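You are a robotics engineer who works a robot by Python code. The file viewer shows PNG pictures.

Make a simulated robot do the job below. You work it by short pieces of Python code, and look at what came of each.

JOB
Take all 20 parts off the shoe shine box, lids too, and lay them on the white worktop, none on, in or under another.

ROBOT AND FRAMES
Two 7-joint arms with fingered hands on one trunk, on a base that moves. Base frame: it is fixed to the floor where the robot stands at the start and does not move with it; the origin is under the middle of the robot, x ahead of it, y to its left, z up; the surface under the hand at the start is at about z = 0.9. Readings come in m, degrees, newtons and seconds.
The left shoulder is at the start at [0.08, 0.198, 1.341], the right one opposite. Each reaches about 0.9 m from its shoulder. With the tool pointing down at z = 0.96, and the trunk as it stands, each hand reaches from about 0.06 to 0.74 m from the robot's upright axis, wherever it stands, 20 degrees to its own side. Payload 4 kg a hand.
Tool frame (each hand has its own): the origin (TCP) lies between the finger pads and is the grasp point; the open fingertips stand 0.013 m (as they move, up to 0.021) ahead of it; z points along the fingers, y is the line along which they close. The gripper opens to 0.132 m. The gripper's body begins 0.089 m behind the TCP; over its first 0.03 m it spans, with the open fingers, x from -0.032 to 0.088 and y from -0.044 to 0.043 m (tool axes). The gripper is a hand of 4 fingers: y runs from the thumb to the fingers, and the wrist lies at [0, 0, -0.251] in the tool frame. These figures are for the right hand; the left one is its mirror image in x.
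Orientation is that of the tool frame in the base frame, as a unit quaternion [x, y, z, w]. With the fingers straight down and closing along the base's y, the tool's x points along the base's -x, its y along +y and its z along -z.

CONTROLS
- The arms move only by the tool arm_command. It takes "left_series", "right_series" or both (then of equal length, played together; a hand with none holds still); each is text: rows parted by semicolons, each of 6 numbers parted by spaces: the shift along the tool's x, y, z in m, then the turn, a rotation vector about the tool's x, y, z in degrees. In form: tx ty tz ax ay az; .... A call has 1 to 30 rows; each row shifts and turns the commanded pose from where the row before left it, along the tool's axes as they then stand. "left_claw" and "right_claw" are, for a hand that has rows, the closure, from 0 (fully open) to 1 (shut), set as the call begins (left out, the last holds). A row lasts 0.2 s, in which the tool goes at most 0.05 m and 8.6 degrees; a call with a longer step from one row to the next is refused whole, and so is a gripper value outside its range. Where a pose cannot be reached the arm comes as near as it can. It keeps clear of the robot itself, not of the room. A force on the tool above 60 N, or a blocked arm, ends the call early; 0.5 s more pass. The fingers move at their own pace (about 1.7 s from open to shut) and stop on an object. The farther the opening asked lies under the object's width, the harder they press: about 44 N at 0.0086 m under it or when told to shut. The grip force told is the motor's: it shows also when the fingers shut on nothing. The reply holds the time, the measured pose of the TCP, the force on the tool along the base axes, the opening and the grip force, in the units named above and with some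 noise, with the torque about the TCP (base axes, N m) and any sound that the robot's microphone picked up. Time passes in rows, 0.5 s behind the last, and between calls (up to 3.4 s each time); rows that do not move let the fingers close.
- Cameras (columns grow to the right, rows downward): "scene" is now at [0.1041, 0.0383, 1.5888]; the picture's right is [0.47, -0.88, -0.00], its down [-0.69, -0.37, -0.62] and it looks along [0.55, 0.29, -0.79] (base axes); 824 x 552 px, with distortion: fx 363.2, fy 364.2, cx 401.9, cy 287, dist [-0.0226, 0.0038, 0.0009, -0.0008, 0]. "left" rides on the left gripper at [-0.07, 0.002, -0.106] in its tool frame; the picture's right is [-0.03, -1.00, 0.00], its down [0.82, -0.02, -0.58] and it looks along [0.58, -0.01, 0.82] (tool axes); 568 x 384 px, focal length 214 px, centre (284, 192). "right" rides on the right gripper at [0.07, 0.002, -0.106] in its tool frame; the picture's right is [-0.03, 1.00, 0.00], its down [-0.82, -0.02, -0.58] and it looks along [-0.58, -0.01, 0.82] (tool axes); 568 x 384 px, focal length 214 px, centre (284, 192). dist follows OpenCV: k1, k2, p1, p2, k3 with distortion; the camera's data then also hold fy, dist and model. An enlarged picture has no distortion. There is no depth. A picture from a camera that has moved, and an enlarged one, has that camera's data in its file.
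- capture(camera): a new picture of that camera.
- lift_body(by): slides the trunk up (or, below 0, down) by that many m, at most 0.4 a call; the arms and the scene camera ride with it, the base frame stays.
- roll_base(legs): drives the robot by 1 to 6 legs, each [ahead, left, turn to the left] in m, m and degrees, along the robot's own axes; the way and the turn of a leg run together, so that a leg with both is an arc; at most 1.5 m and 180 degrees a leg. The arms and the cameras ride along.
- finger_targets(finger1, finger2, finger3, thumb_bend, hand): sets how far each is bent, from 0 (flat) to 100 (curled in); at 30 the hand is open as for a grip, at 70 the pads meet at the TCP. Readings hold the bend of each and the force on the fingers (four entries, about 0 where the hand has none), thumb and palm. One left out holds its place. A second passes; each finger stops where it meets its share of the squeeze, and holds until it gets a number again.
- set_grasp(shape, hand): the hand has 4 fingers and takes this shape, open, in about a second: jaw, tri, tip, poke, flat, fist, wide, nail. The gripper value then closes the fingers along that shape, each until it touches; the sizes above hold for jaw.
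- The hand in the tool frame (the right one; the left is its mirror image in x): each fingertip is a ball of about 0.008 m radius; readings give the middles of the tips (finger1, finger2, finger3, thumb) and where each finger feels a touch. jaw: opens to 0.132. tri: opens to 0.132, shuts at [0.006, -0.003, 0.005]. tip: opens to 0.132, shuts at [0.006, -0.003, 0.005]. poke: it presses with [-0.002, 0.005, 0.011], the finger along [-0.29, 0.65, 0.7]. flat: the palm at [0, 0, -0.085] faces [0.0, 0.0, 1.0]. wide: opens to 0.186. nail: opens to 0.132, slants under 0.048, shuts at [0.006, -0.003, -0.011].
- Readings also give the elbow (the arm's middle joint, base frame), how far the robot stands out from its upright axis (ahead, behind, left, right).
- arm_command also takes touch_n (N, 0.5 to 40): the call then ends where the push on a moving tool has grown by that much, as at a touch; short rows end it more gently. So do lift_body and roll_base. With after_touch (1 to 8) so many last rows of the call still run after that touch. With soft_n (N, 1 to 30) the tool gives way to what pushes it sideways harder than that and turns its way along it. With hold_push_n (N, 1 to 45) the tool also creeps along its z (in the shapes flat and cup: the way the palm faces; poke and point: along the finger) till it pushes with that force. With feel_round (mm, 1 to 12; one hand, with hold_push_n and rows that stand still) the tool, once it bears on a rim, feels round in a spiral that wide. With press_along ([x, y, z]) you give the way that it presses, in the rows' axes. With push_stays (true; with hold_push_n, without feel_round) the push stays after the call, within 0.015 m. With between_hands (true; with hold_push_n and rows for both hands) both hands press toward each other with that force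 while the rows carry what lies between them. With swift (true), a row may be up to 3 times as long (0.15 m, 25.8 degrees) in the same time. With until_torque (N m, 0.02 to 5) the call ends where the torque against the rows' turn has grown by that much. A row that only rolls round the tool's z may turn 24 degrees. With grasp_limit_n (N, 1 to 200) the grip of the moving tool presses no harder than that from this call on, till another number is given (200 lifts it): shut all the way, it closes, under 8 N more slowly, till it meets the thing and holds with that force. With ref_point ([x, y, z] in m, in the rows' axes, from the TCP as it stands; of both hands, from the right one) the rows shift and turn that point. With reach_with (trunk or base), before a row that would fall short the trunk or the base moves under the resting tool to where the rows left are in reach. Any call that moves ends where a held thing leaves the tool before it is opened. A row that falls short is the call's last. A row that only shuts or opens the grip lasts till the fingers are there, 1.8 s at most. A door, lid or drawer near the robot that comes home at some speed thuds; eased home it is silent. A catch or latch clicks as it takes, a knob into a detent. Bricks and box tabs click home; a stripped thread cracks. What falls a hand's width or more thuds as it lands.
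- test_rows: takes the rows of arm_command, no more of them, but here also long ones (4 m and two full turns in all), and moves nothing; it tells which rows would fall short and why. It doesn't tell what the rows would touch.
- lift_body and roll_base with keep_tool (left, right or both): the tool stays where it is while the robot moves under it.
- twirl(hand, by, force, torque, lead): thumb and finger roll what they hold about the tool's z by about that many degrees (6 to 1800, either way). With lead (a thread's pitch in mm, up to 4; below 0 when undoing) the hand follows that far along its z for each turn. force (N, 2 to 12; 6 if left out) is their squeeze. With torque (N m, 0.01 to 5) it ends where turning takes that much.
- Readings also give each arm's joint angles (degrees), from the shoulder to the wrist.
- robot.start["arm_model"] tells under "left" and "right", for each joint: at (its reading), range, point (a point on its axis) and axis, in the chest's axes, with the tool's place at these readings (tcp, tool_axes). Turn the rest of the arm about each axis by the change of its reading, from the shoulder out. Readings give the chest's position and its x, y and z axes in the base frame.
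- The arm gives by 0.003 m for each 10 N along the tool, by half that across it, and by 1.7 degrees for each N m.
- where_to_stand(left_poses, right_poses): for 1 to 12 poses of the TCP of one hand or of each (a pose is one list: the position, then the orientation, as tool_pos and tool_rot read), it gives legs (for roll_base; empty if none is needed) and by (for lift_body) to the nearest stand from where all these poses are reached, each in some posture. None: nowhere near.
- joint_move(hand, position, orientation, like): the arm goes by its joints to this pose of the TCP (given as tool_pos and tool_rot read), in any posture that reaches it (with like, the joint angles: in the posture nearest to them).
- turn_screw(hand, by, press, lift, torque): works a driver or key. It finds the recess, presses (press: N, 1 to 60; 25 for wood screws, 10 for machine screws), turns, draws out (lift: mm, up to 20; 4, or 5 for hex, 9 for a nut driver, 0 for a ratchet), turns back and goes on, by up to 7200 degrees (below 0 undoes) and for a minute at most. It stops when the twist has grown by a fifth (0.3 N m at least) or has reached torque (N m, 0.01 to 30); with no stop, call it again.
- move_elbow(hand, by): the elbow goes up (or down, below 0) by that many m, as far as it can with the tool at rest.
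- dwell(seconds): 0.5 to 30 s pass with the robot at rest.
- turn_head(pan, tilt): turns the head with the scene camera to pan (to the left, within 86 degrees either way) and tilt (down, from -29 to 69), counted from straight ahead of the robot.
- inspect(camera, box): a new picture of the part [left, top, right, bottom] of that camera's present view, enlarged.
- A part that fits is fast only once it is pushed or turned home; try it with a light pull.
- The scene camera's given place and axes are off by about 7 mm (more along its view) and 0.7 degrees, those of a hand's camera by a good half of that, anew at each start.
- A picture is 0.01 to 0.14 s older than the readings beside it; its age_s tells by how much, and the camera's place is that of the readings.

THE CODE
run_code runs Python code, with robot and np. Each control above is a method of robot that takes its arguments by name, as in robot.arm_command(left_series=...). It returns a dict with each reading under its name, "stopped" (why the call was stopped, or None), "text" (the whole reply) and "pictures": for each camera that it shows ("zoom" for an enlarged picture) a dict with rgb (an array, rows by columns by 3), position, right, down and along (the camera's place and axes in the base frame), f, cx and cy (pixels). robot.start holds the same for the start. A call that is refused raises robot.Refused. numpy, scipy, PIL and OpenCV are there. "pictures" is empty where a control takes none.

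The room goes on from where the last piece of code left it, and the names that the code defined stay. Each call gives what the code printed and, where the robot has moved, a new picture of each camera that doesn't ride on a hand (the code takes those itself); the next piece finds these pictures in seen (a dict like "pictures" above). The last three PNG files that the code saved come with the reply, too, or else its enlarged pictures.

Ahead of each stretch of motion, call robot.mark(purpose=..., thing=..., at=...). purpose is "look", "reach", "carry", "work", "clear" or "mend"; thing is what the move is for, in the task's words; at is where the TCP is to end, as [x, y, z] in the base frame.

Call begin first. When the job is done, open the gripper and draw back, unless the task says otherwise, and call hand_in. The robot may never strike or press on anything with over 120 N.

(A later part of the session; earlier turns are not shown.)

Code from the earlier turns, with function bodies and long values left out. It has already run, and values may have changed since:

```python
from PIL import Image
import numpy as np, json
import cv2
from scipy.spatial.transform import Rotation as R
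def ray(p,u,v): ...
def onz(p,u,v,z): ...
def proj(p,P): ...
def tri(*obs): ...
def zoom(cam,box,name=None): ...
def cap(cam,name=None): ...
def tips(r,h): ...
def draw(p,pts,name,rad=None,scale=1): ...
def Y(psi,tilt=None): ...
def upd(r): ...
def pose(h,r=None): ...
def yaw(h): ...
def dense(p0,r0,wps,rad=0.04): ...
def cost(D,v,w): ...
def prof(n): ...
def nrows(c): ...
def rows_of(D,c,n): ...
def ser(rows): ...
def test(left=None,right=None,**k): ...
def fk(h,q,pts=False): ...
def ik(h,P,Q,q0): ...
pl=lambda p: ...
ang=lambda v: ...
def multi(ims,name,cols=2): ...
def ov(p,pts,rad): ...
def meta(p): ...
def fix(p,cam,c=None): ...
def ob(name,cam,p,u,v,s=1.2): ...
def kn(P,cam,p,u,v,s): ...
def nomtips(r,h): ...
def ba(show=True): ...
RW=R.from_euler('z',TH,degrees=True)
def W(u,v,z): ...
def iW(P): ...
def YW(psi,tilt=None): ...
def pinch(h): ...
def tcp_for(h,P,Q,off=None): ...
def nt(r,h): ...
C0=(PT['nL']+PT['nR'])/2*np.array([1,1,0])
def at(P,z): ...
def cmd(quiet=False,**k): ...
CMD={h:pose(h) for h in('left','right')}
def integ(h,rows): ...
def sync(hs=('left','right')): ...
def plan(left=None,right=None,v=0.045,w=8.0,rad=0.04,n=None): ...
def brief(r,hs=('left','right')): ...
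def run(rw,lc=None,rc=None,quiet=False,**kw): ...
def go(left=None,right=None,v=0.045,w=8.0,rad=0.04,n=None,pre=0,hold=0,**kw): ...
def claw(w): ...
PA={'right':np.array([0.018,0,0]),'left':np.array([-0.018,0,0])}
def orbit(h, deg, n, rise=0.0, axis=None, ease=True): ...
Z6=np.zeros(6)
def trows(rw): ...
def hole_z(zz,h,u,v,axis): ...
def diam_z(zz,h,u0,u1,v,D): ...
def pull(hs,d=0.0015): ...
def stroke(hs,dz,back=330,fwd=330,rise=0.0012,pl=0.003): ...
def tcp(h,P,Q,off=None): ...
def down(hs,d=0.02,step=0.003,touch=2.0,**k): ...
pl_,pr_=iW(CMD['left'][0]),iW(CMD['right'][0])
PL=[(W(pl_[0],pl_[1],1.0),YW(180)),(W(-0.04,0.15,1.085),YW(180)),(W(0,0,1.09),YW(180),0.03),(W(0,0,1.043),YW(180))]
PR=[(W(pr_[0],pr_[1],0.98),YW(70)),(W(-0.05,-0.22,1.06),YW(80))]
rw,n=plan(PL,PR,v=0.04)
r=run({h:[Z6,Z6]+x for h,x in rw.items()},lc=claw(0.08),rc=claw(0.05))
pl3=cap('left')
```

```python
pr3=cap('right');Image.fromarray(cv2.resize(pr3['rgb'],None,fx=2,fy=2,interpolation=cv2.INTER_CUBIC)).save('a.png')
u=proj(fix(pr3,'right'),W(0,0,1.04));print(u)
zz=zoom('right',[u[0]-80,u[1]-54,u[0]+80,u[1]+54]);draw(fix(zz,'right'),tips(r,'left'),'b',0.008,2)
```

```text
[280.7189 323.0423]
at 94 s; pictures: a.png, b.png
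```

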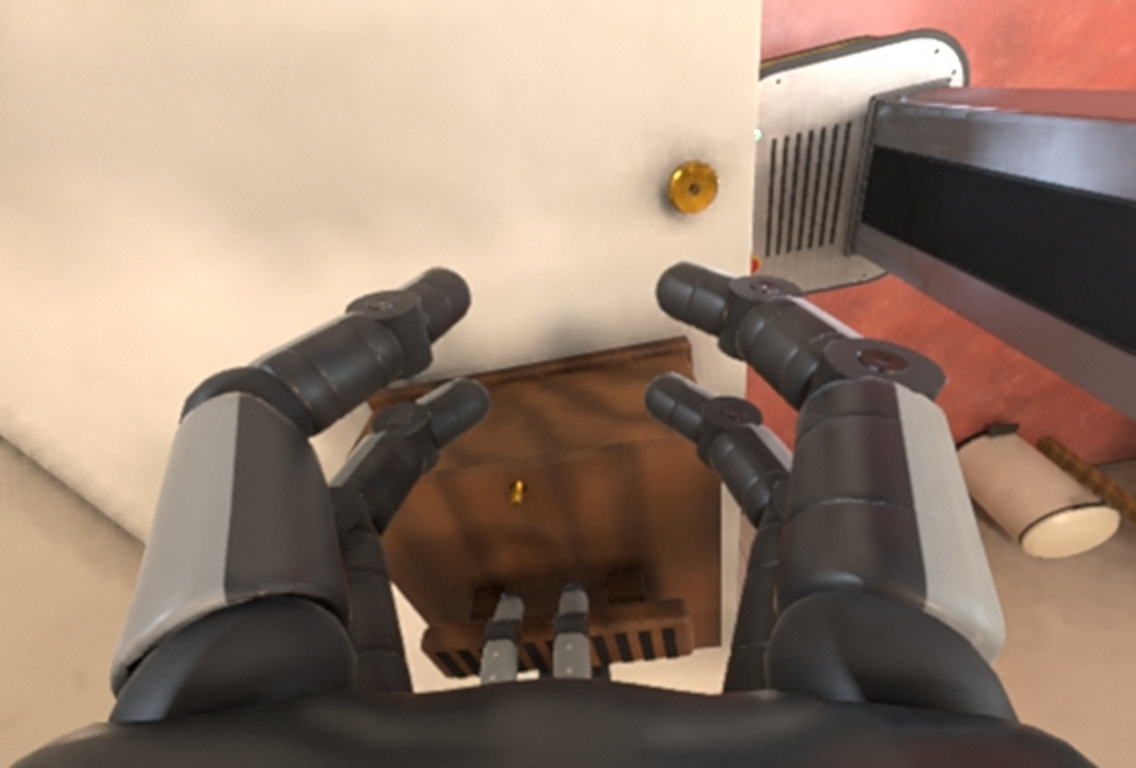

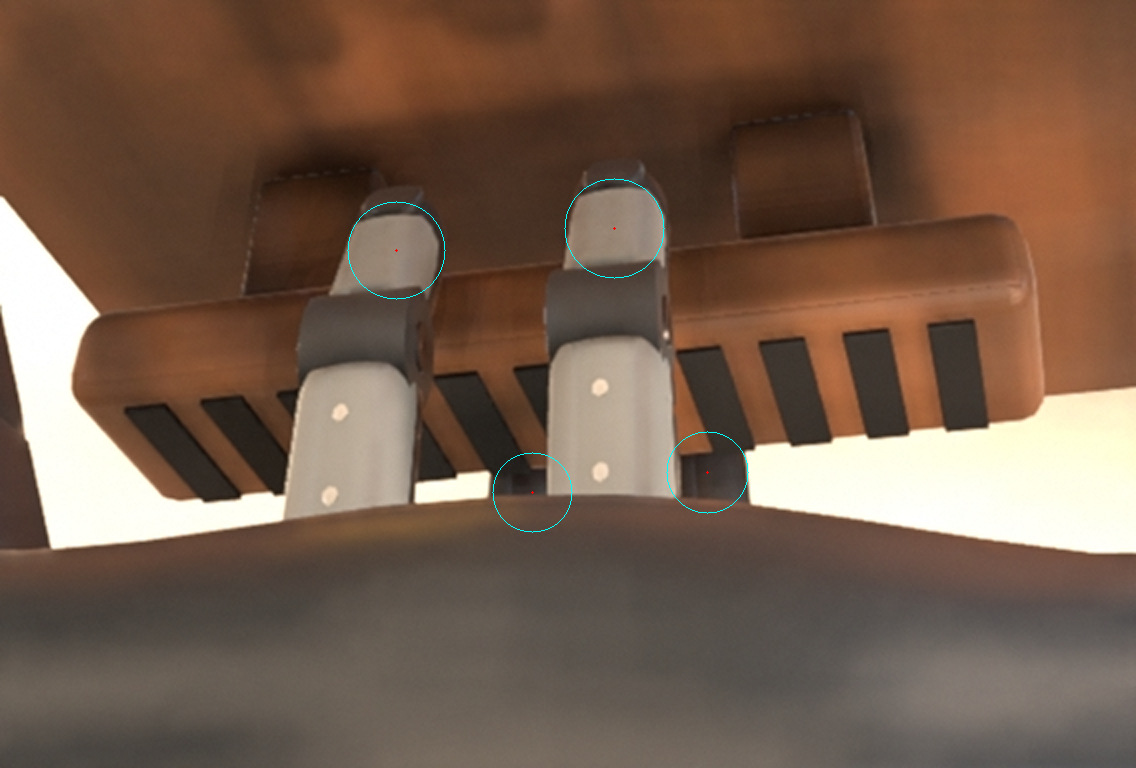

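```python
r=go(left=[(W(0,0,1.0415),YW(180))],hold=4,lc=1,grasp_limit_n=30)
robot.mark(purpose='carry',thing='lid with footrest',at=list(W(0,0,1.09)))
r=run({'left':[np.array([0,0,-0.005,0,0,0])]*7},touch_n=15)
pr3=cap('right');Image.fromarray(cv2.resize(pr3['rgb'],None,fx=2,fy=2,interpolation=cv2.INTER_CUBIC)).save('a.png')
```

```text
t 96.3 stopped: None
  left W [-0.0005 -0.0006  1.0404] err [-0.4 -0.6 -1.1] yawW -180.4 z [ 0.004 -0.    -1.   ] F [-0.6, 1.8, -0.5] M [0.02, 0.01, -0.03] 
     w 0.045 gf 30.0 ff [26.3, 26.7, 25.8, 0.0, 29.6, 0.0] j [-23.6, 8.3, 57.2, 42.9, 127.0, 138.6, 59.8]
  * left_mean force [-0.13, 0.52, -0.26]
  * left_touch [[-0.0179, 0.0235, 0.0055], [0.0174, 0.0232, 0.0053], [0.0179, -0.0268, 0.005], [-0.0184, -0.026, 0.0055]]
  * right_mean force [0.15, -0.03, 0.31]
t 98.1 stopped: None
  left W [-0.0029 -0.0023  1.0755] err [-2.5 -2.7 -1. ] yawW -180.4 z [ 0.004 -0.    -1.   ] F [0.5, -0.1, -5.8] M [-0.02, 0.03, 0.0] 
     w 0.045 gf 30.5 ff [27.2, 27.6, 25.8, 0.0, 29.2, 0.0] j [-23.8, 7.7, 64.1, 40.1, 122.0, 145.4, 54.9]
  * left_touch [[-0.0184, 0.0243, 0.0047], [0.0182, 0.0228, 0.0048], [0.018, -0.0266, 0.005], [-0.0181, -0.0254, 0.0052]]
at 98 s; pictures: scene, a.png
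```

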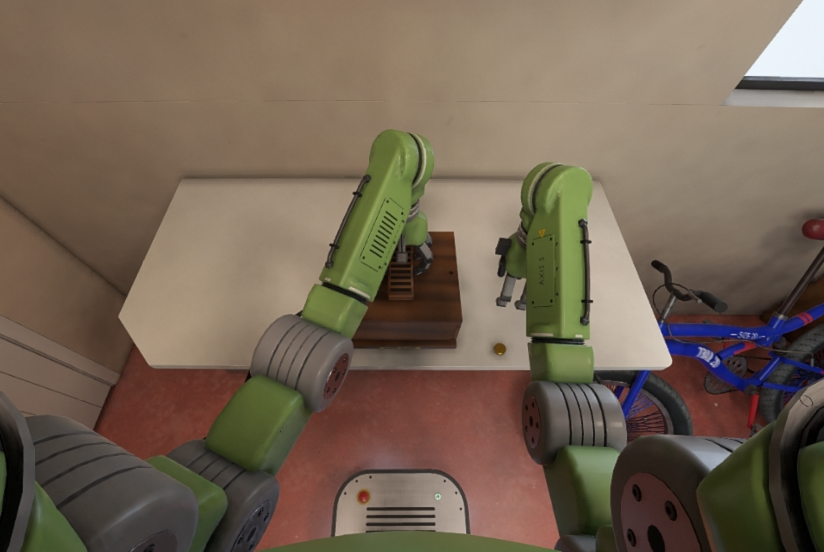

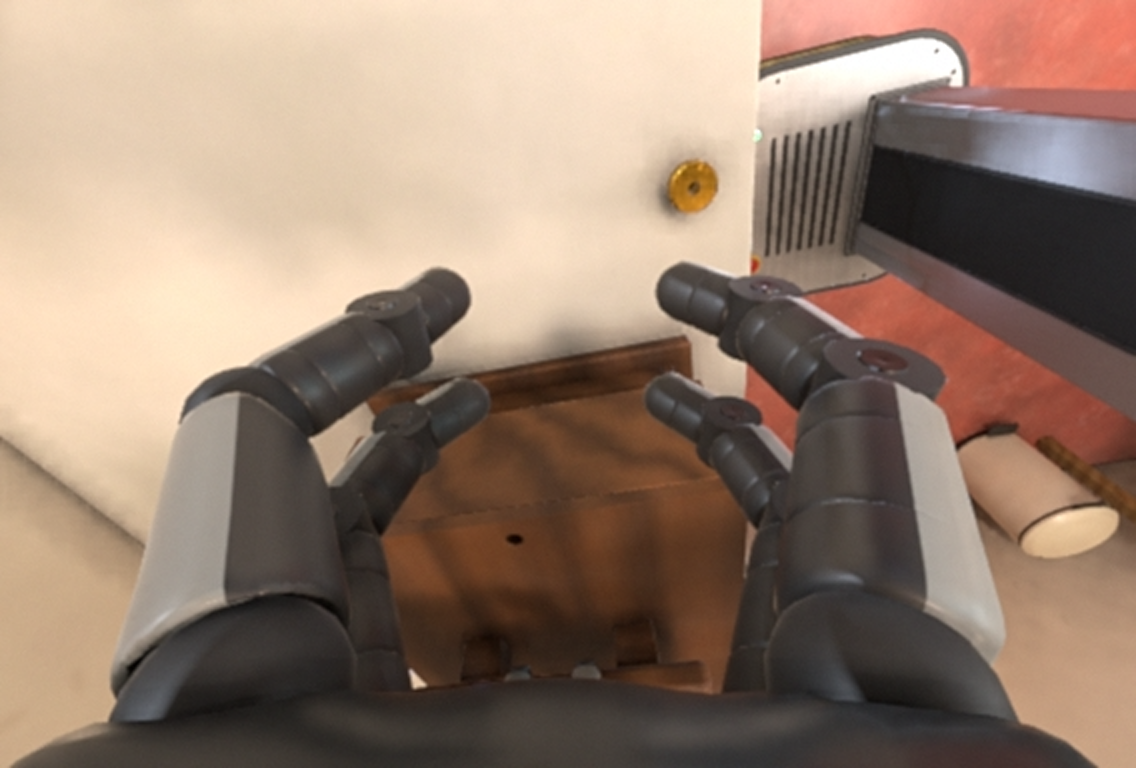

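```python
sync(['left'])
PL=[(W(0,-0.0005,1.10),YW(180)),(W(0,0,1.175),YW(180))]
rw,n=plan(PL,None,v=0.012);trows(rw)
r=run(rw,touch_n=6)
pr3=cap('right');Image.fromarray(cv2.resize(pr3['rgb'],None,fx=2,fy=2,interpolation=cv2.INTER_CUBIC)).save('a.png')
zz=zoom('scene',[315,228,495,356],'b')
```

```text
every row is in reach
t 102.6 stopped: None
  left W [0.0005 0.0003 1.1746] err [ 0.4  0.4 -0.4] yawW -179.9 z [-0.    -0.002 -1.   ] F [0.2, 0.2, -5.7] M [0.02, 0.0, -0.03] 
     w 0.045 gf 29.5 ff [27.2, 27.6, 25.7, 0.0, 29.3, 0.1] j [-23.4, 14.1, 84.2, 17.2, 114.1, 154.8, 47.1]
  * left_touch [[-0.0181, 0.0244, 0.0054], [0.0178, 0.0223, 0.0057], [0.0181, -0.0265, 0.0049], [-0.0174, -0.0261, 0.0037]]
at 103 s; pictures: scene, a.png, b.png
```

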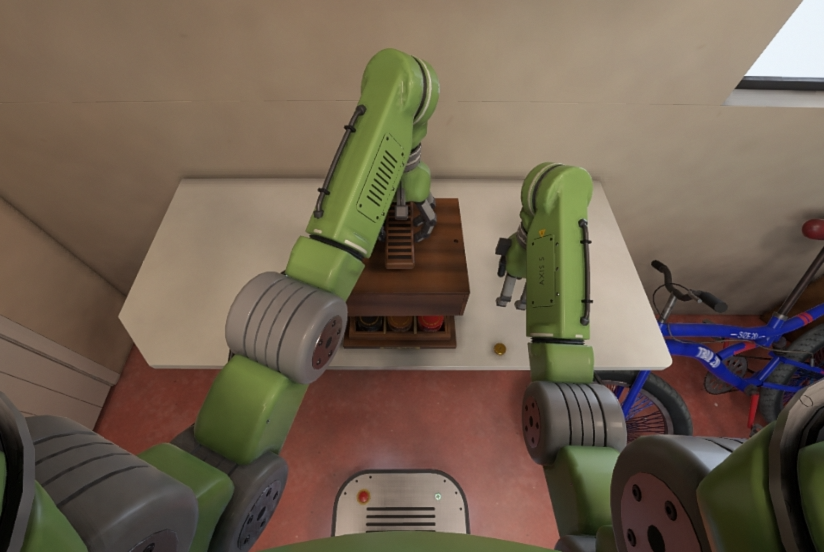

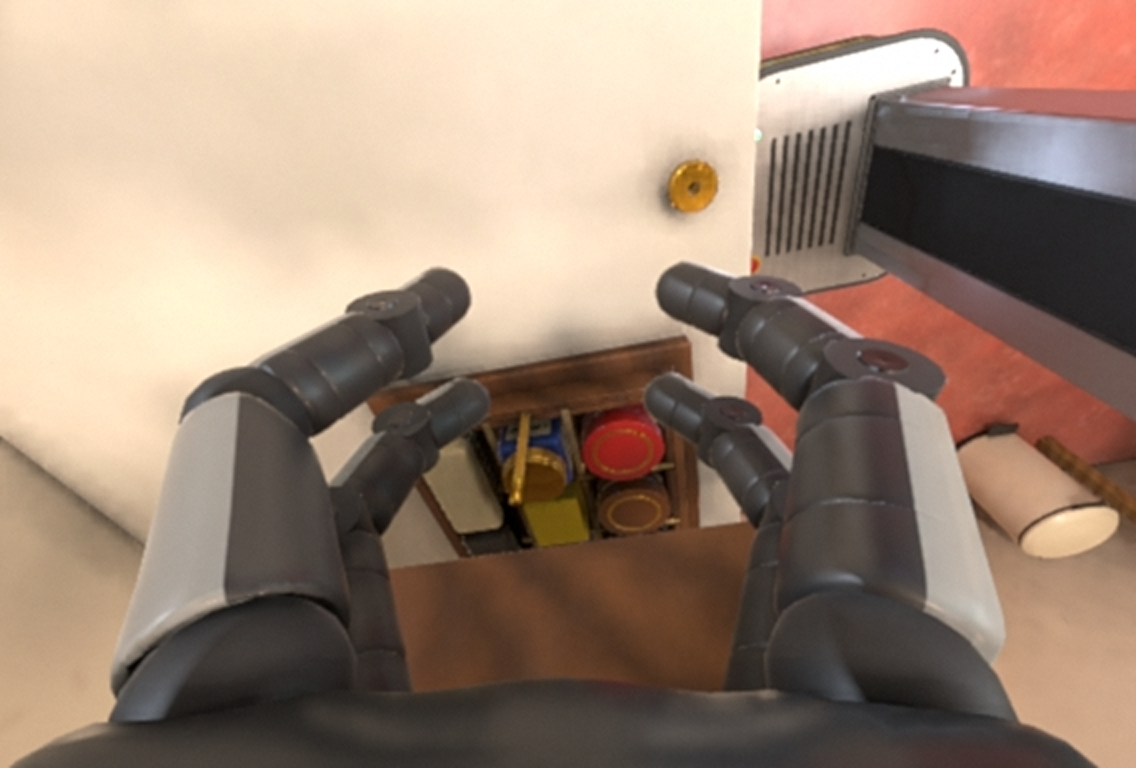

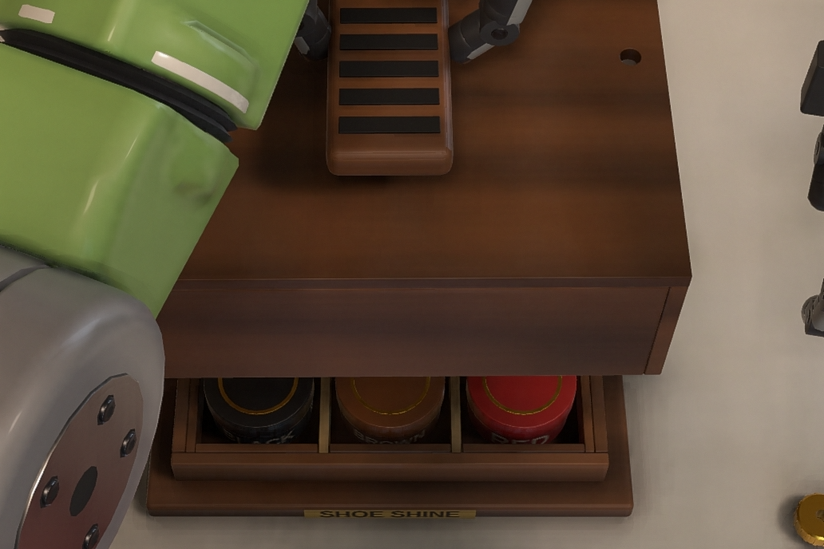

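```python
robot.mark(purpose='carry',thing='lid with footrest',at=list(W(0.075,0.505,1.028)))
PL=[(W(0.04,0.26,1.175),YW(180),0.08),(W(0.075,0.505,1.11),YW(180),0.05),(W(0.075,0.505,1.04),YW(180))]
rw,n=plan(PL,None,v=0.04);t=robot.test_rows(left_series=ser(rw['left']))['text'];print(t)
if t.startswith('every row'):
    r=run(rw)
    r=down(['left'],0.024,touch=4)
```

```text
every row is in reach
left fingertips at the last pose, as now bent (base frame): [[0.61, 0.538, 1.035], [0.645, 0.544, 1.035], [0.635, 0.603, 1.035], [0.599, 0.596, 1.035]]
t 107.0 stopped: None
  left W [0.0715 0.503  1.0394] err [-3.1 -2.5 -0.6] yawW -179.9 z [-0.    -0.004 -1.   ] F [-0.9, -0.1, -5.8] M [-0.04, -0.03, -0.02] 
     w 0.0452 gf 29.9 ff [27.5, 27.6, 25.7, 0.0, 29.4, 0.0] j [29.9, 52.0, 20.5, 21.3, 142.1, 114.9, 21.6]
  * left_touch [[-0.0185, 0.0239, 0.0056], [0.0179, 0.023, 0.0049], [0.0178, -0.0268, 0.0051], [-0.0177, -0.0255, 0.005]]
t 108.9 stopped: stopped in row 7 (left hand): the force on the tool changed by as much as was asked; the commanded pose now lies on the row's line, as far along as the tool got
  left W [0.0748 0.5054 1.0262] err [-0.3  0.4 10.2] yawW -179.9 z [-0.    -0.004 -1.   ] F [-0.9, 0.3, -4.9] M [-0.02, -0.04, -0.02] 
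     w 0.0452 gf 29.7 ff [27.6, 27.5, 25.6, 0.0, 29.3, 0.0] j [30.1, 54.3, 16.1, 21.1, 143.9, 111.5, 23.3]
  * left_touch [[-0.0175, 0.0244, 0.0043], [0.0177, 0.0234, 0.0047], [0.0184, -0.0263, 0.0049], [-0.0181, -0.0264, 0.0045]]
  * stopped in row 7 (left hand) the force on the tool changed by as much as was asked; the commanded pose now lies on the row's line, as far along as the tool got
at 109 s; pictures: scene
```

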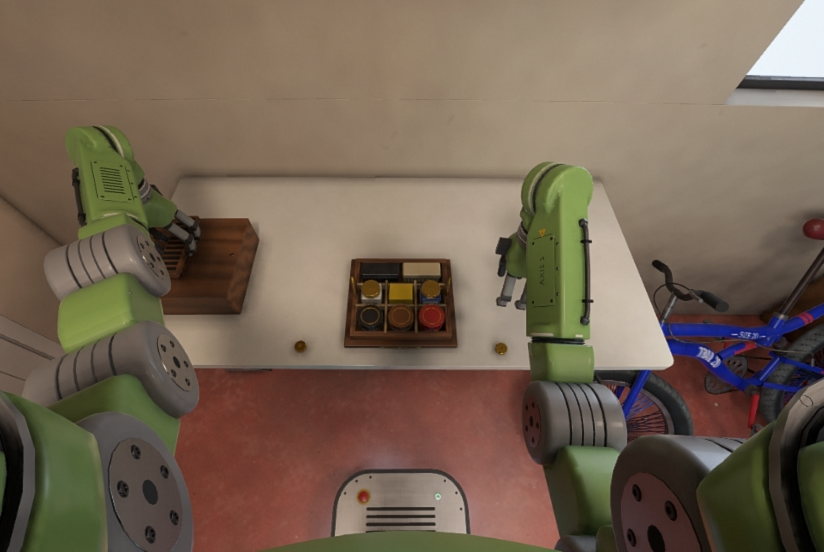

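```python
k0=zoom('scene',[328,252,474,350],'a')
k1=zoom('scene',[345,255,420,305]);k2=zoom('scene',[385,255,460,305]);k3=zoom('scene',[345,295,420,345]);k4=zoom('scene',[385,295,460,345])
multi([k['rgb'] for k in(k1,k2,k3,k4)],'b')
kr=zoom('right',[170,160,380,345]);Image.fromarray(cv2.resize(kr['rgb'],None,fx=2,fy=2,interpolation=cv2.INTER_CUBIC)).save('c.png')
```

```text
at 109 s; pictures: a.png, b.png, c.png
```

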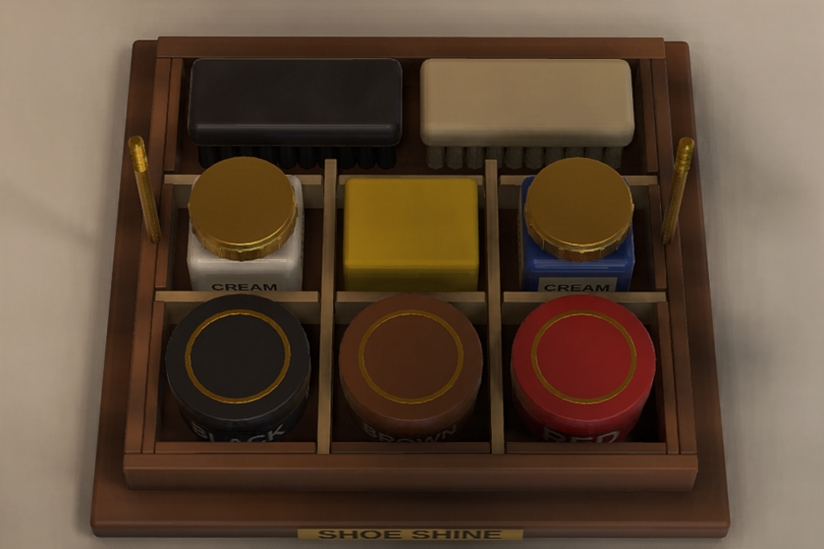

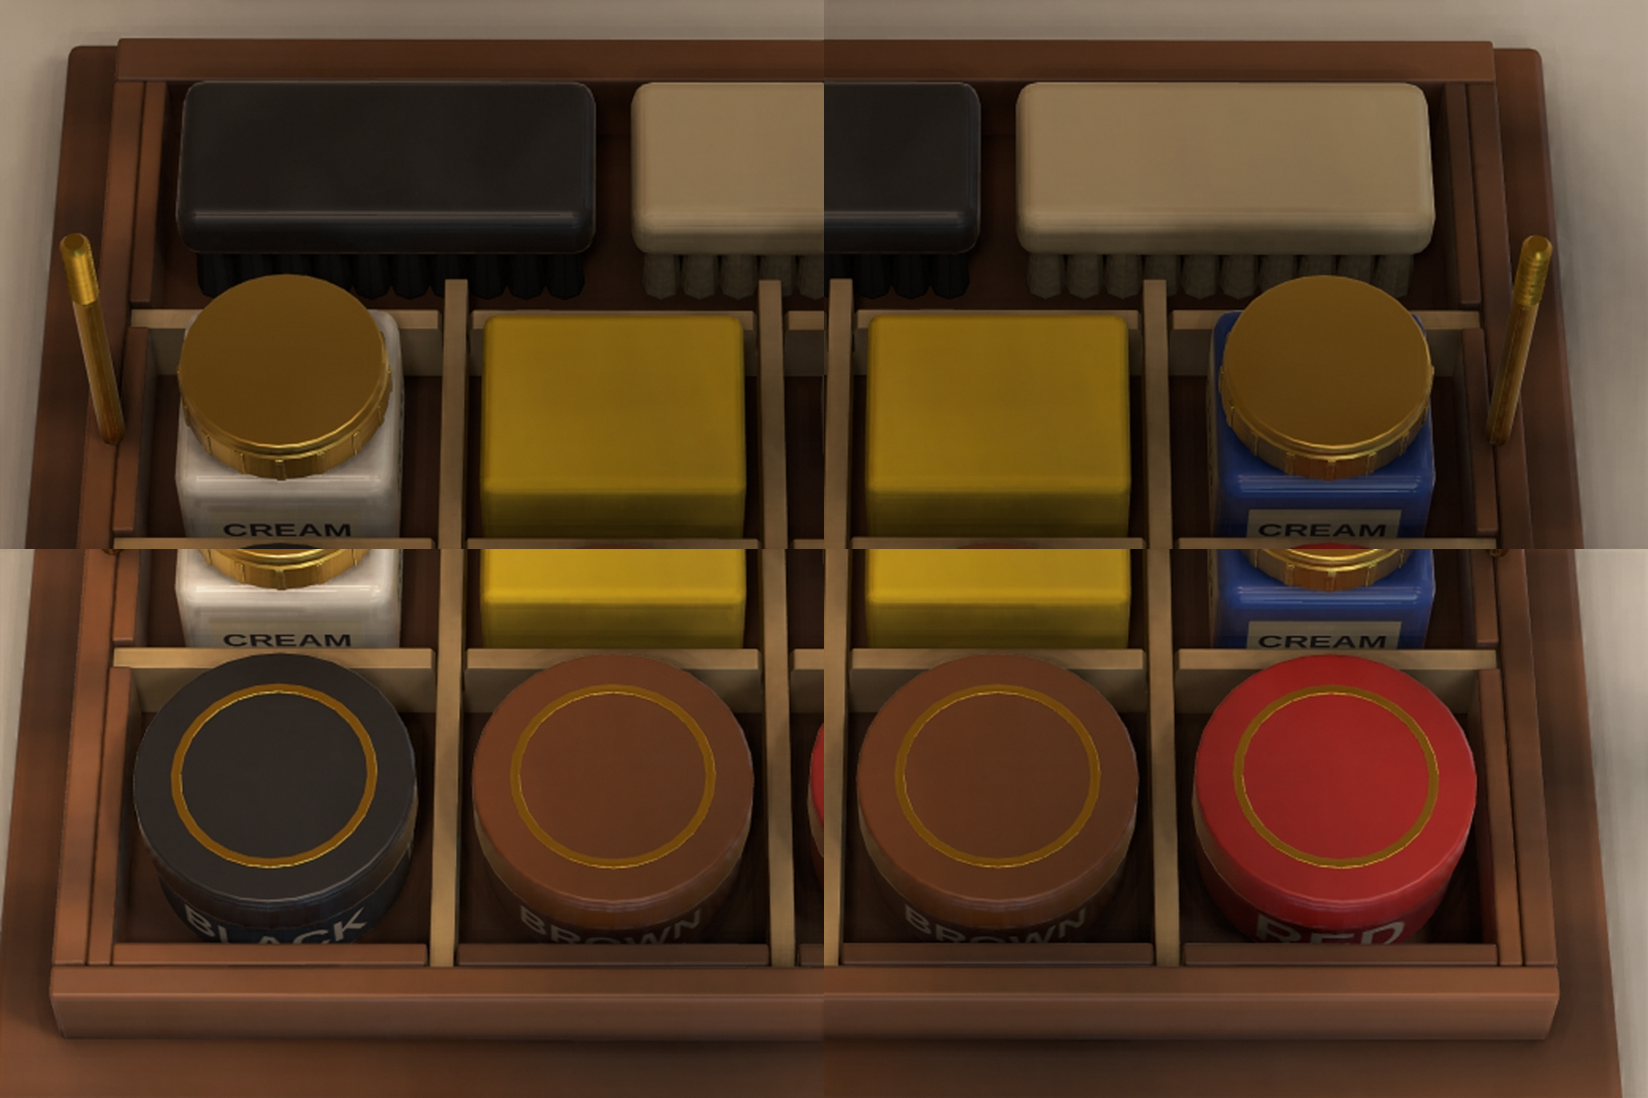

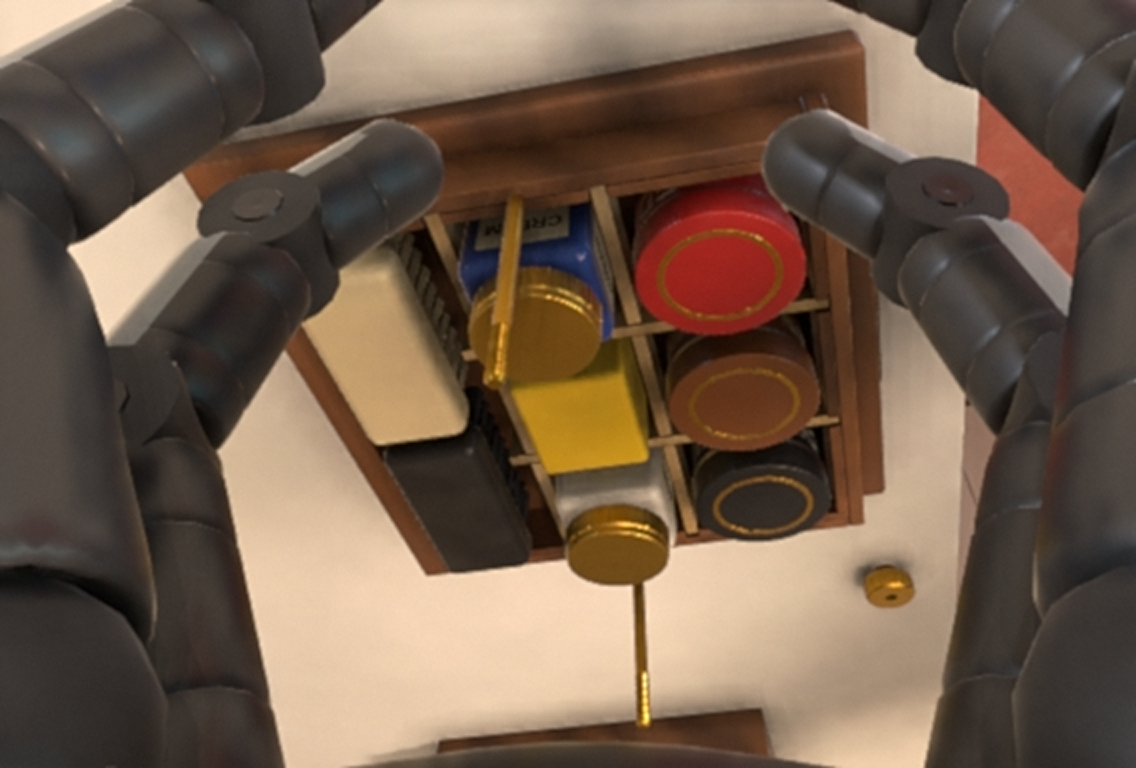

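```python
k0f=fix(k0,'scene');krf=fix(kr,'right');k1f,k2f,k3f,k4f=[fix(k,'scene') for k in(k1,k2,k3,k4)]
def T2(n,a,b):
    X,e=tri((k0f,*a),(krf,b[0]/2-.25,b[1]/2-.25));print(n,iW(X),e);return X
T2('red',(584,357),(720,273));T2('brown',(411,356),(744,402));T2('black',(238,357),(762,505))
T2('bluecap',(579,201),(536,331));T2('whitecap',(243,201),(617,553))
T2('sponge FL',(344,262),(648,461));T2('sponge BL',(346,179),(550,474))
T2('studR',(686,144),(494,378));T2('studL',(136,143),(643,718))
T2('rim BL',(158,37),(427,574));T2('rim FL',(125,455),(850,523))
T2('divR front',(498,453),(829,304));T2('divL front',(324,453),(838,421));T2('divL back',(331,160),(511,461))
T2('cross front L',(156,297),(690,533));T2('cross front R',(667,298),(597,187));T2('cross back R',(657,181),(431,216))
T2('beige BL',(424,60),(376,442));T2('beige FL',(423,128),(452,436))
T2('black BL',(194,60),(450,570))
```

```text
red [-0.059  -0.0693  0.9442] [0.0003, 0.0003]
brown [-0.0591 -0.0001  0.9442] [0.0002, 0.0002]
black [-0.0594  0.0692  0.9438] [0.0007, 0.0007]
bluecap [ 0.0048 -0.0688  0.9583] [0.0004, 0.0004]
whitecap [0.0043 0.0693 0.9581] [0.0001, 0.0001]
sponge FL [-0.0169  0.0276  0.9452] [0.0, 0.0]
sponge BL [0.0236 0.0278 0.9452] [0.0003, 0.0003]
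studR [ 0.0023 -0.1066  1.0079] [0.0009, 0.0009]
studL [0.0017 0.1076 1.0057] [0.0003, 0.0003]
rim BL [0.1069 0.1143 0.9313] [0.0005, 0.0005]
rim FL [-0.097   0.1129  0.9311] [0.0004, 0.0004]
divR front [-0.0959 -0.0347  0.9329] [0.0004, 0.0004]
divL front [-0.0958  0.0343  0.9326] [0.0008, 0.0008]
divL back [0.0428 0.0352 0.931 ] [0.0009, 0.0009]
cross front L [-0.0244  0.1061  0.9304] [0.0013, 0.0013]
cross front R [-0.0247 -0.1055  0.9327] [0.0011, 0.0011]
cross back R [ 0.0325 -0.1047  0.9328] [0.0012, 0.0012]
beige BL [ 0.0867 -0.0049  0.9435] [0.0005, 0.0005]
beige FL [ 0.0534 -0.0044  0.9438] [0.0027, 0.0027]
black BL [0.0878 0.0961 0.9411] [0.0007, 0.0007]
at 109 s; pictures: none, as the robot has not moved
```

```python
def pw(p,u,v,z): return iW(onz(p,u,v,z))
def ortho(p,z,ur,vr,name=None,res=0.00025,grid=0.01,flip=False):
    us=np.arange(ur[1],ur[0],-res);vs=np.arange(vr[1],vr[0],-res)
    U,V=np.meshgrid(us,vs,indexing='ij')
    P=C0+RW.apply(np.c_[U.ravel(),V.ravel(),np.full(U.size,z)])-p['position']
    x=P@p['right'];y=P@p['down'];d=P@p['along'];x/=d;y/=d
    if p.get('dist') is not None:
        k1_,k2_,p1,p2,k3_=p['dist'];r2=x*x+y*y;k=1+k1_*r2+k2_*r2*r2
        x,y=x*k+2*p1*x*y+p2*(r2+2*x*x),y*k+p1*(r2+2*y*y)+2*p2*x*y
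    mx=(p['f']*x+p['cx']).reshape(U.shape).astype(np.float32);my=(p.get('fy',p['f'])*y+p['cy']).reshape(U.shape).astype(np.float32)
    mx[(d<=0).reshape(U.shape)]=-10
    im=cv2.remap(p['rgb'],mx,my,cv2.INTER_CUBIC)
    im=(255*(im/255.)**0.75).astype(np.uint8)
    if grid:
        for u in np.arange(np.ceil(ur[0]/grid),ur[1]/grid)*grid:
            i=int(round((ur[1]-u)/res));cv2.putText(im,'%d'%round(u*1e3),(2,i+4),0,0.38,(0,255,255),1)
            for v in np.arange(np.ceil(vr[0]/grid),vr[1]/grid)*grid:
                j=int(round((vr[1]-v)/res));cv2.circle(im,(j,i),1,(0,255,255),-1)
        for v in np.arange(np.ceil(vr[0]/grid),vr[1]/grid)*grid:
            j=int(round((vr[1]-v)/res));cv2.putText(im,'%d'%round(v*1e3),(j-12,12),0,0.38,(0,255,255),1)
    if name: Image.fromarray(im).save(name+'.png')
    return im
ortho(k0f,0.9325,(-0.125,0.125),(-0.135,0.135),'a');ortho(k0f,0.944,(-0.125,0.125),(-0.135,0.135),'b')
print('cap dia',pw(k2f,1222-824,362,0.957),pw(k2f,1431-824,362,0.957))
print('jar',pw(k2f,1212-824,485,0.944),pw(k2f,1433-824,485,0.944),pw(k2f,1216-824,314,0.944))
print('tin',pw(k4f,1195-824,782-549,0.942),pw(k4f,1476-824,782-549,0.942))
def zat(p,u,v,U):
    o,d=ray(p,u,v);o=iW(o);d=RW.inv().apply(d);return o+d*(U-o[0])/d[0]
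for v in (895,905,925,932): print('brown front',v,zat(k3f,614,v-549,-0.059-0.0285))
for v in (445,455,477): print('cap front',v,zat(k2f,1327-824,v,0.0045-0.021))
for v in (213,252,255,295): print('brush front',v,zat(k2f,1220-824,v,0.0535))
print('rim',zat(k3f,400,993-549,-0.107),zat(k3f,400,1037-549,-0.107))
```

```text
cap dia [ 0.0055 -0.0469  0.957 ] [ 0.0058 -0.0909  0.957 ]
jar [-0.0169 -0.0449  0.944 ] [-0.0165 -0.0914  0.944 ] [ 0.0256 -0.0467  0.944 ]
tin [-0.0597 -0.0406  0.942 ] [-0.0592 -0.0983  0.942 ]
brown front 895 [-0.0875 -0.0005  0.9464]
brown front 905 [-0.0875 -0.0005  0.9417]
brown front 925 [-0.0875 -0.0005  0.9322]
brown front 932 [-0.0875 -0.0005  0.9288]
cap front 445 [-0.0165 -0.0679  0.9604]
cap front 455 [-0.0165 -0.0682  0.9562]
cap front 477 [-0.0165 -0.0689  0.947 ]
brush front 213 [ 0.0535 -0.0483  0.9413]
brush front 252 [ 0.0535 -0.0491  0.9255]
brush front 255 [ 0.0535 -0.0491  0.9243]
brush front 295 [ 0.0535 -0.0499  0.9076]
rim [-0.107   0.0419  0.9416] [-0.107   0.0429  0.9198]
at 109 s; pictures: a.png, b.png
```

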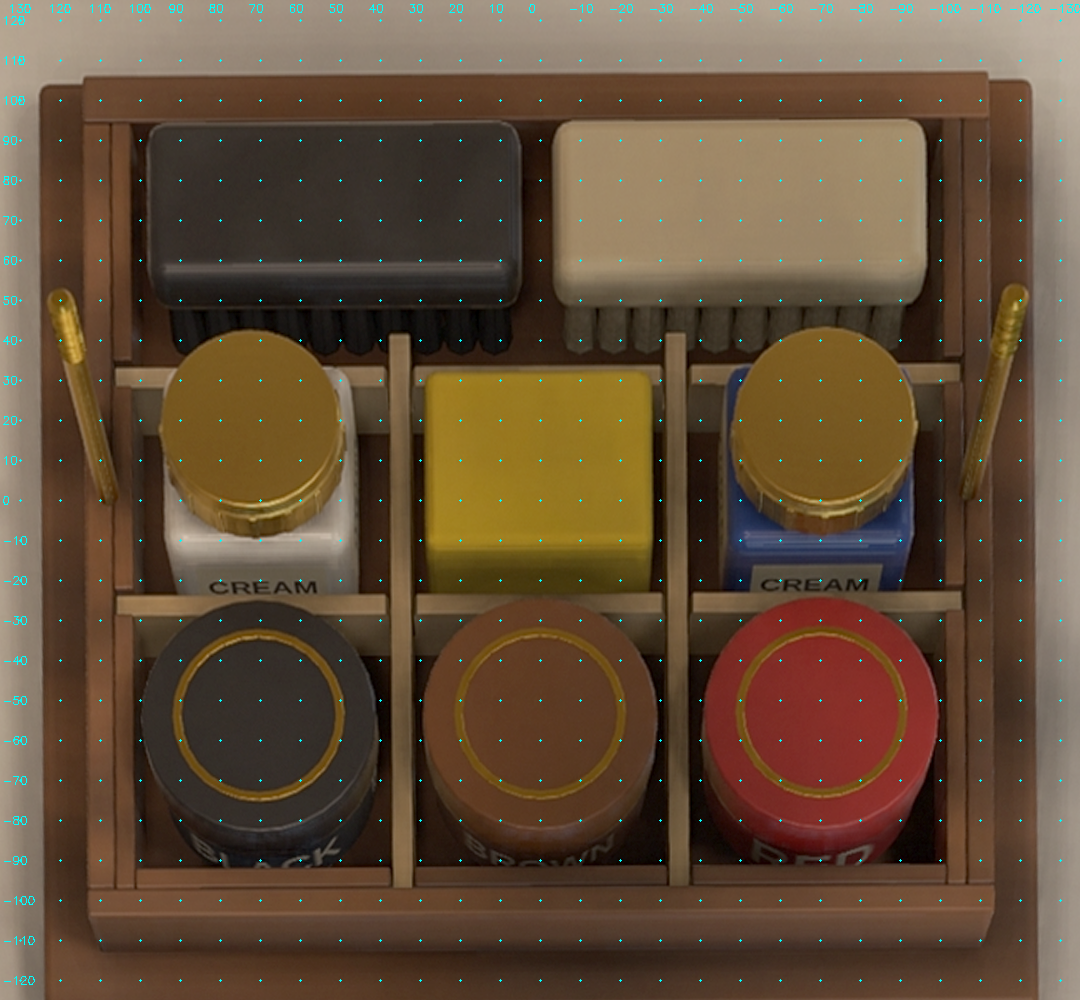

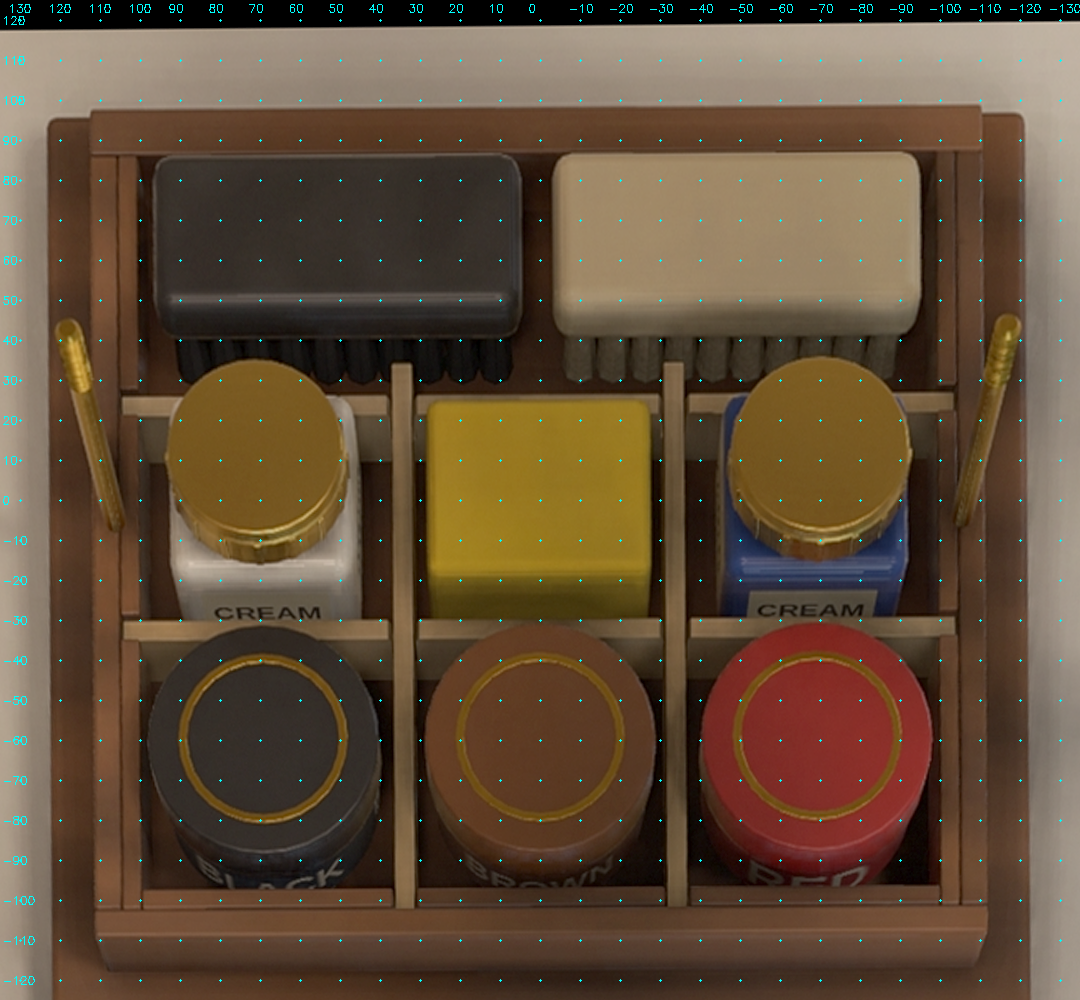

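```python
def QT(h,psi,tilt=0.0):
    # yaw psi, leaning so that the idle finger pair stands higher than the pinching pair
    return YW(psi)*R.from_rotvec([0,np.radians(-tilt if h=='right' else tilt),0])
TIP={'right':np.array([0.018,0,0.005]),'left':np.array([-0.018,0,0.005])}
def tp(h,P,Q): return (np.array(P)-Q.apply(TIP[h]),Q)
JR=np.array([0.0045,-0.069]);JL=np.array([0.0043,0.0693])
PL=[(W(0.075,0.505,1.095),YW(180),0.03),(W(0.03,0.36,1.10),YW(140)),(W(0.0,0.25,1.06),YW(96))]
Qr=QT('right',29,6)
PR=[tp('right',W(-0.005,-0.085,1.055),QT('right',35,6)),tp('right',W(*JR,1.03),Qr),tp('right',W(*JR,0.975),Qr)]
rw,n=plan(PL,PR,v=0.04);trows(rw)
robot.mark(purpose='reach',thing='cap of the blue cream jar',at=list(PR[-1][0]))
rw['left']=[np.array([0,0,0.0006,0,0,0]),Z6,Z6]+rw['left']
r=run(rw,lc=claw(0.08),rc=claw(0.058))
pr=cap('right');draw(fix(pr,'right'),[*tips(r,'right'),W(*JR,0.958),W(0,-0.107,1.008)],'a',0.008,2)
pl_=cap('left');Image.fromarray(cv2.resize(pl_['rgb'],None,fx=2,fy=2,interpolation=cv2.INTER_CUBIC)).save('b.png')
```

```text
every row is in reach
t 113.5 stopped: None
  left W [-0.0009  0.249   1.0576] err [-0.7 -1.1 -1.8] yawW 96.2 z [-0.003  0.003 -1.   ] F [0.9, 0.2, -0.4] M [0.0, -0.03, 0.0] 
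     w 0.0796 gf 0.0 ff [0.1, 0.1, 0.0, 0.1, 0.0, 0.0] j [6.3, -6.3, 84.3, 27.0, 131.0, 132.6, -49.5]
  right W [ 0.0209 -0.061   0.9823] err [ 1.2 -0.2  0.4] yawW 28.5 z [ 0.091  0.048 -0.995] F [-0.2, -0.1, 1.3] M [-0.04, 0.02, -0.01] 
     w 0.0576 gf 0.2 ff [0.0, 0.0, 0.1, 0.0, 0.0, 0.1] j [-15.3, 8.3, 35.7, 64.4, 135.2, 128.5, 31.5]
at 114 s; pictures: scene, a.png, b.png
```

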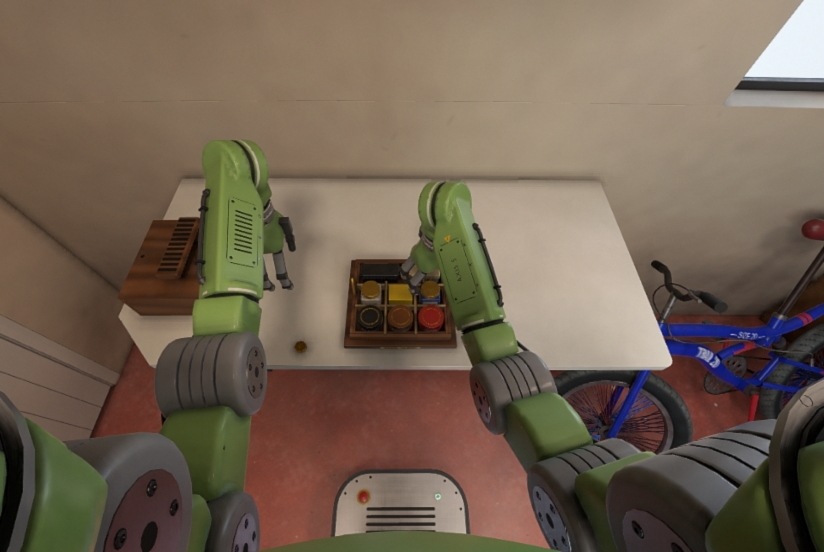

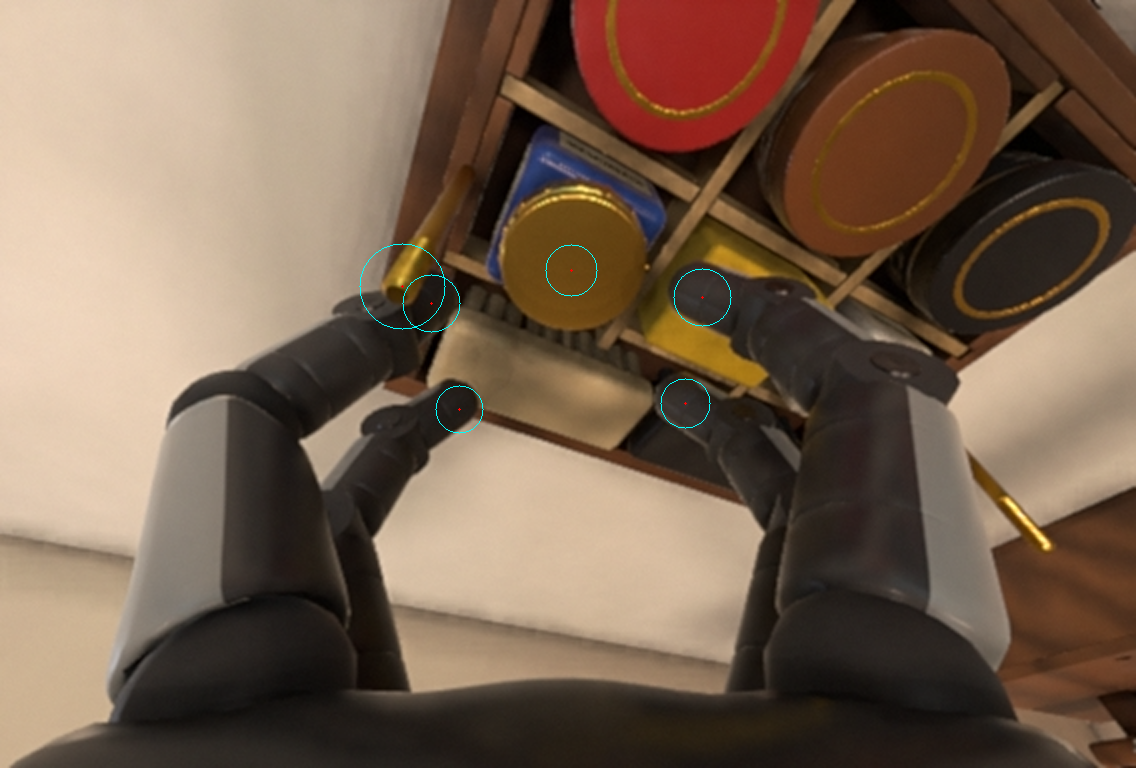

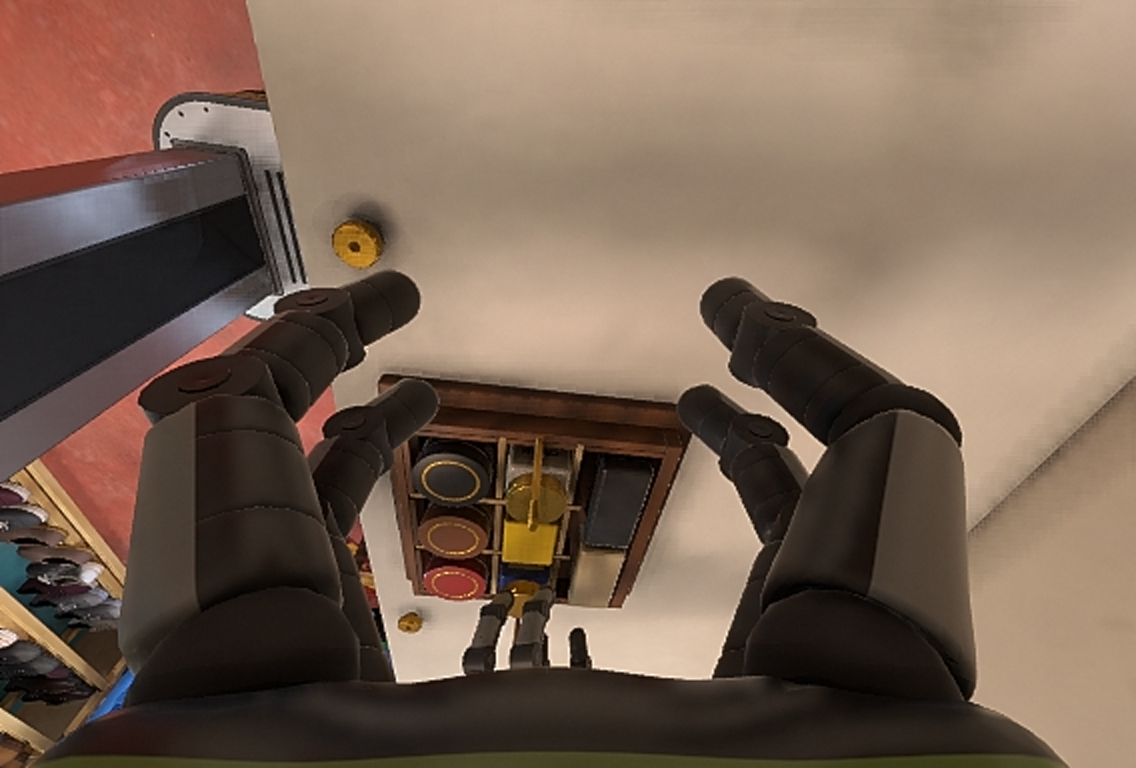

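```python
m1=zoom('right',[230,55,350,175]);m2=zoom('right',[360,0,520,135]);m3=zoom('left',[195,205,345,320])
def big(p,name,s=2,g=0.8): Image.fromarray((255*(cv2.resize(p['rgb'],None,fx=s,fy=s,interpolation=cv2.INTER_CUBIC)/255.)**g).astype(np.uint8)).save(name+'.png')
def circ(c,z,rad,n=48): return [W(c[0]+rad*np.cos(a),c[1]+rad*np.sin(a),z) for a in np.linspace(0,2*np.pi,n,endpoint=False)]
def dots(p,pts,name,s=2,g=0.8):
    im=(255*(cv2.resize(p['rgb'],None,fx=s,fy=s,interpolation=cv2.INTER_CUBIC)/255.)**g).astype(np.uint8)
    for P in pts:
        if (np.array(P)-p['position'])@p['along']<=0: continue
        u=(proj(p,P)+.5)*s-.5
        if np.abs(u).max()<1e5: cv2.circle(im,(int(round(u[0])),int(round(u[1]))),1,(0,255,255),-1)
    if name: Image.fromarray(im).save(name+'.png')
    return im
TINS={'red':(-0.0593,-0.0693),'brown':(-0.0593,0),'black':(-0.0593,0.0693)}
pts=circ(JR,0.9583,0.0205)+circ(JL,0.9583,0.0205)+sum([circ(c,0.9442,0.0205) for c in TINS.values()],[])
dots(fix(m1,'right'),pts,'a');dots(fix(m2,'right'),pts,'b');dots(fix(m3,'left'),pts,'c')
```

```text
at 114 s; pictures: a.png, b.png, c.png
```

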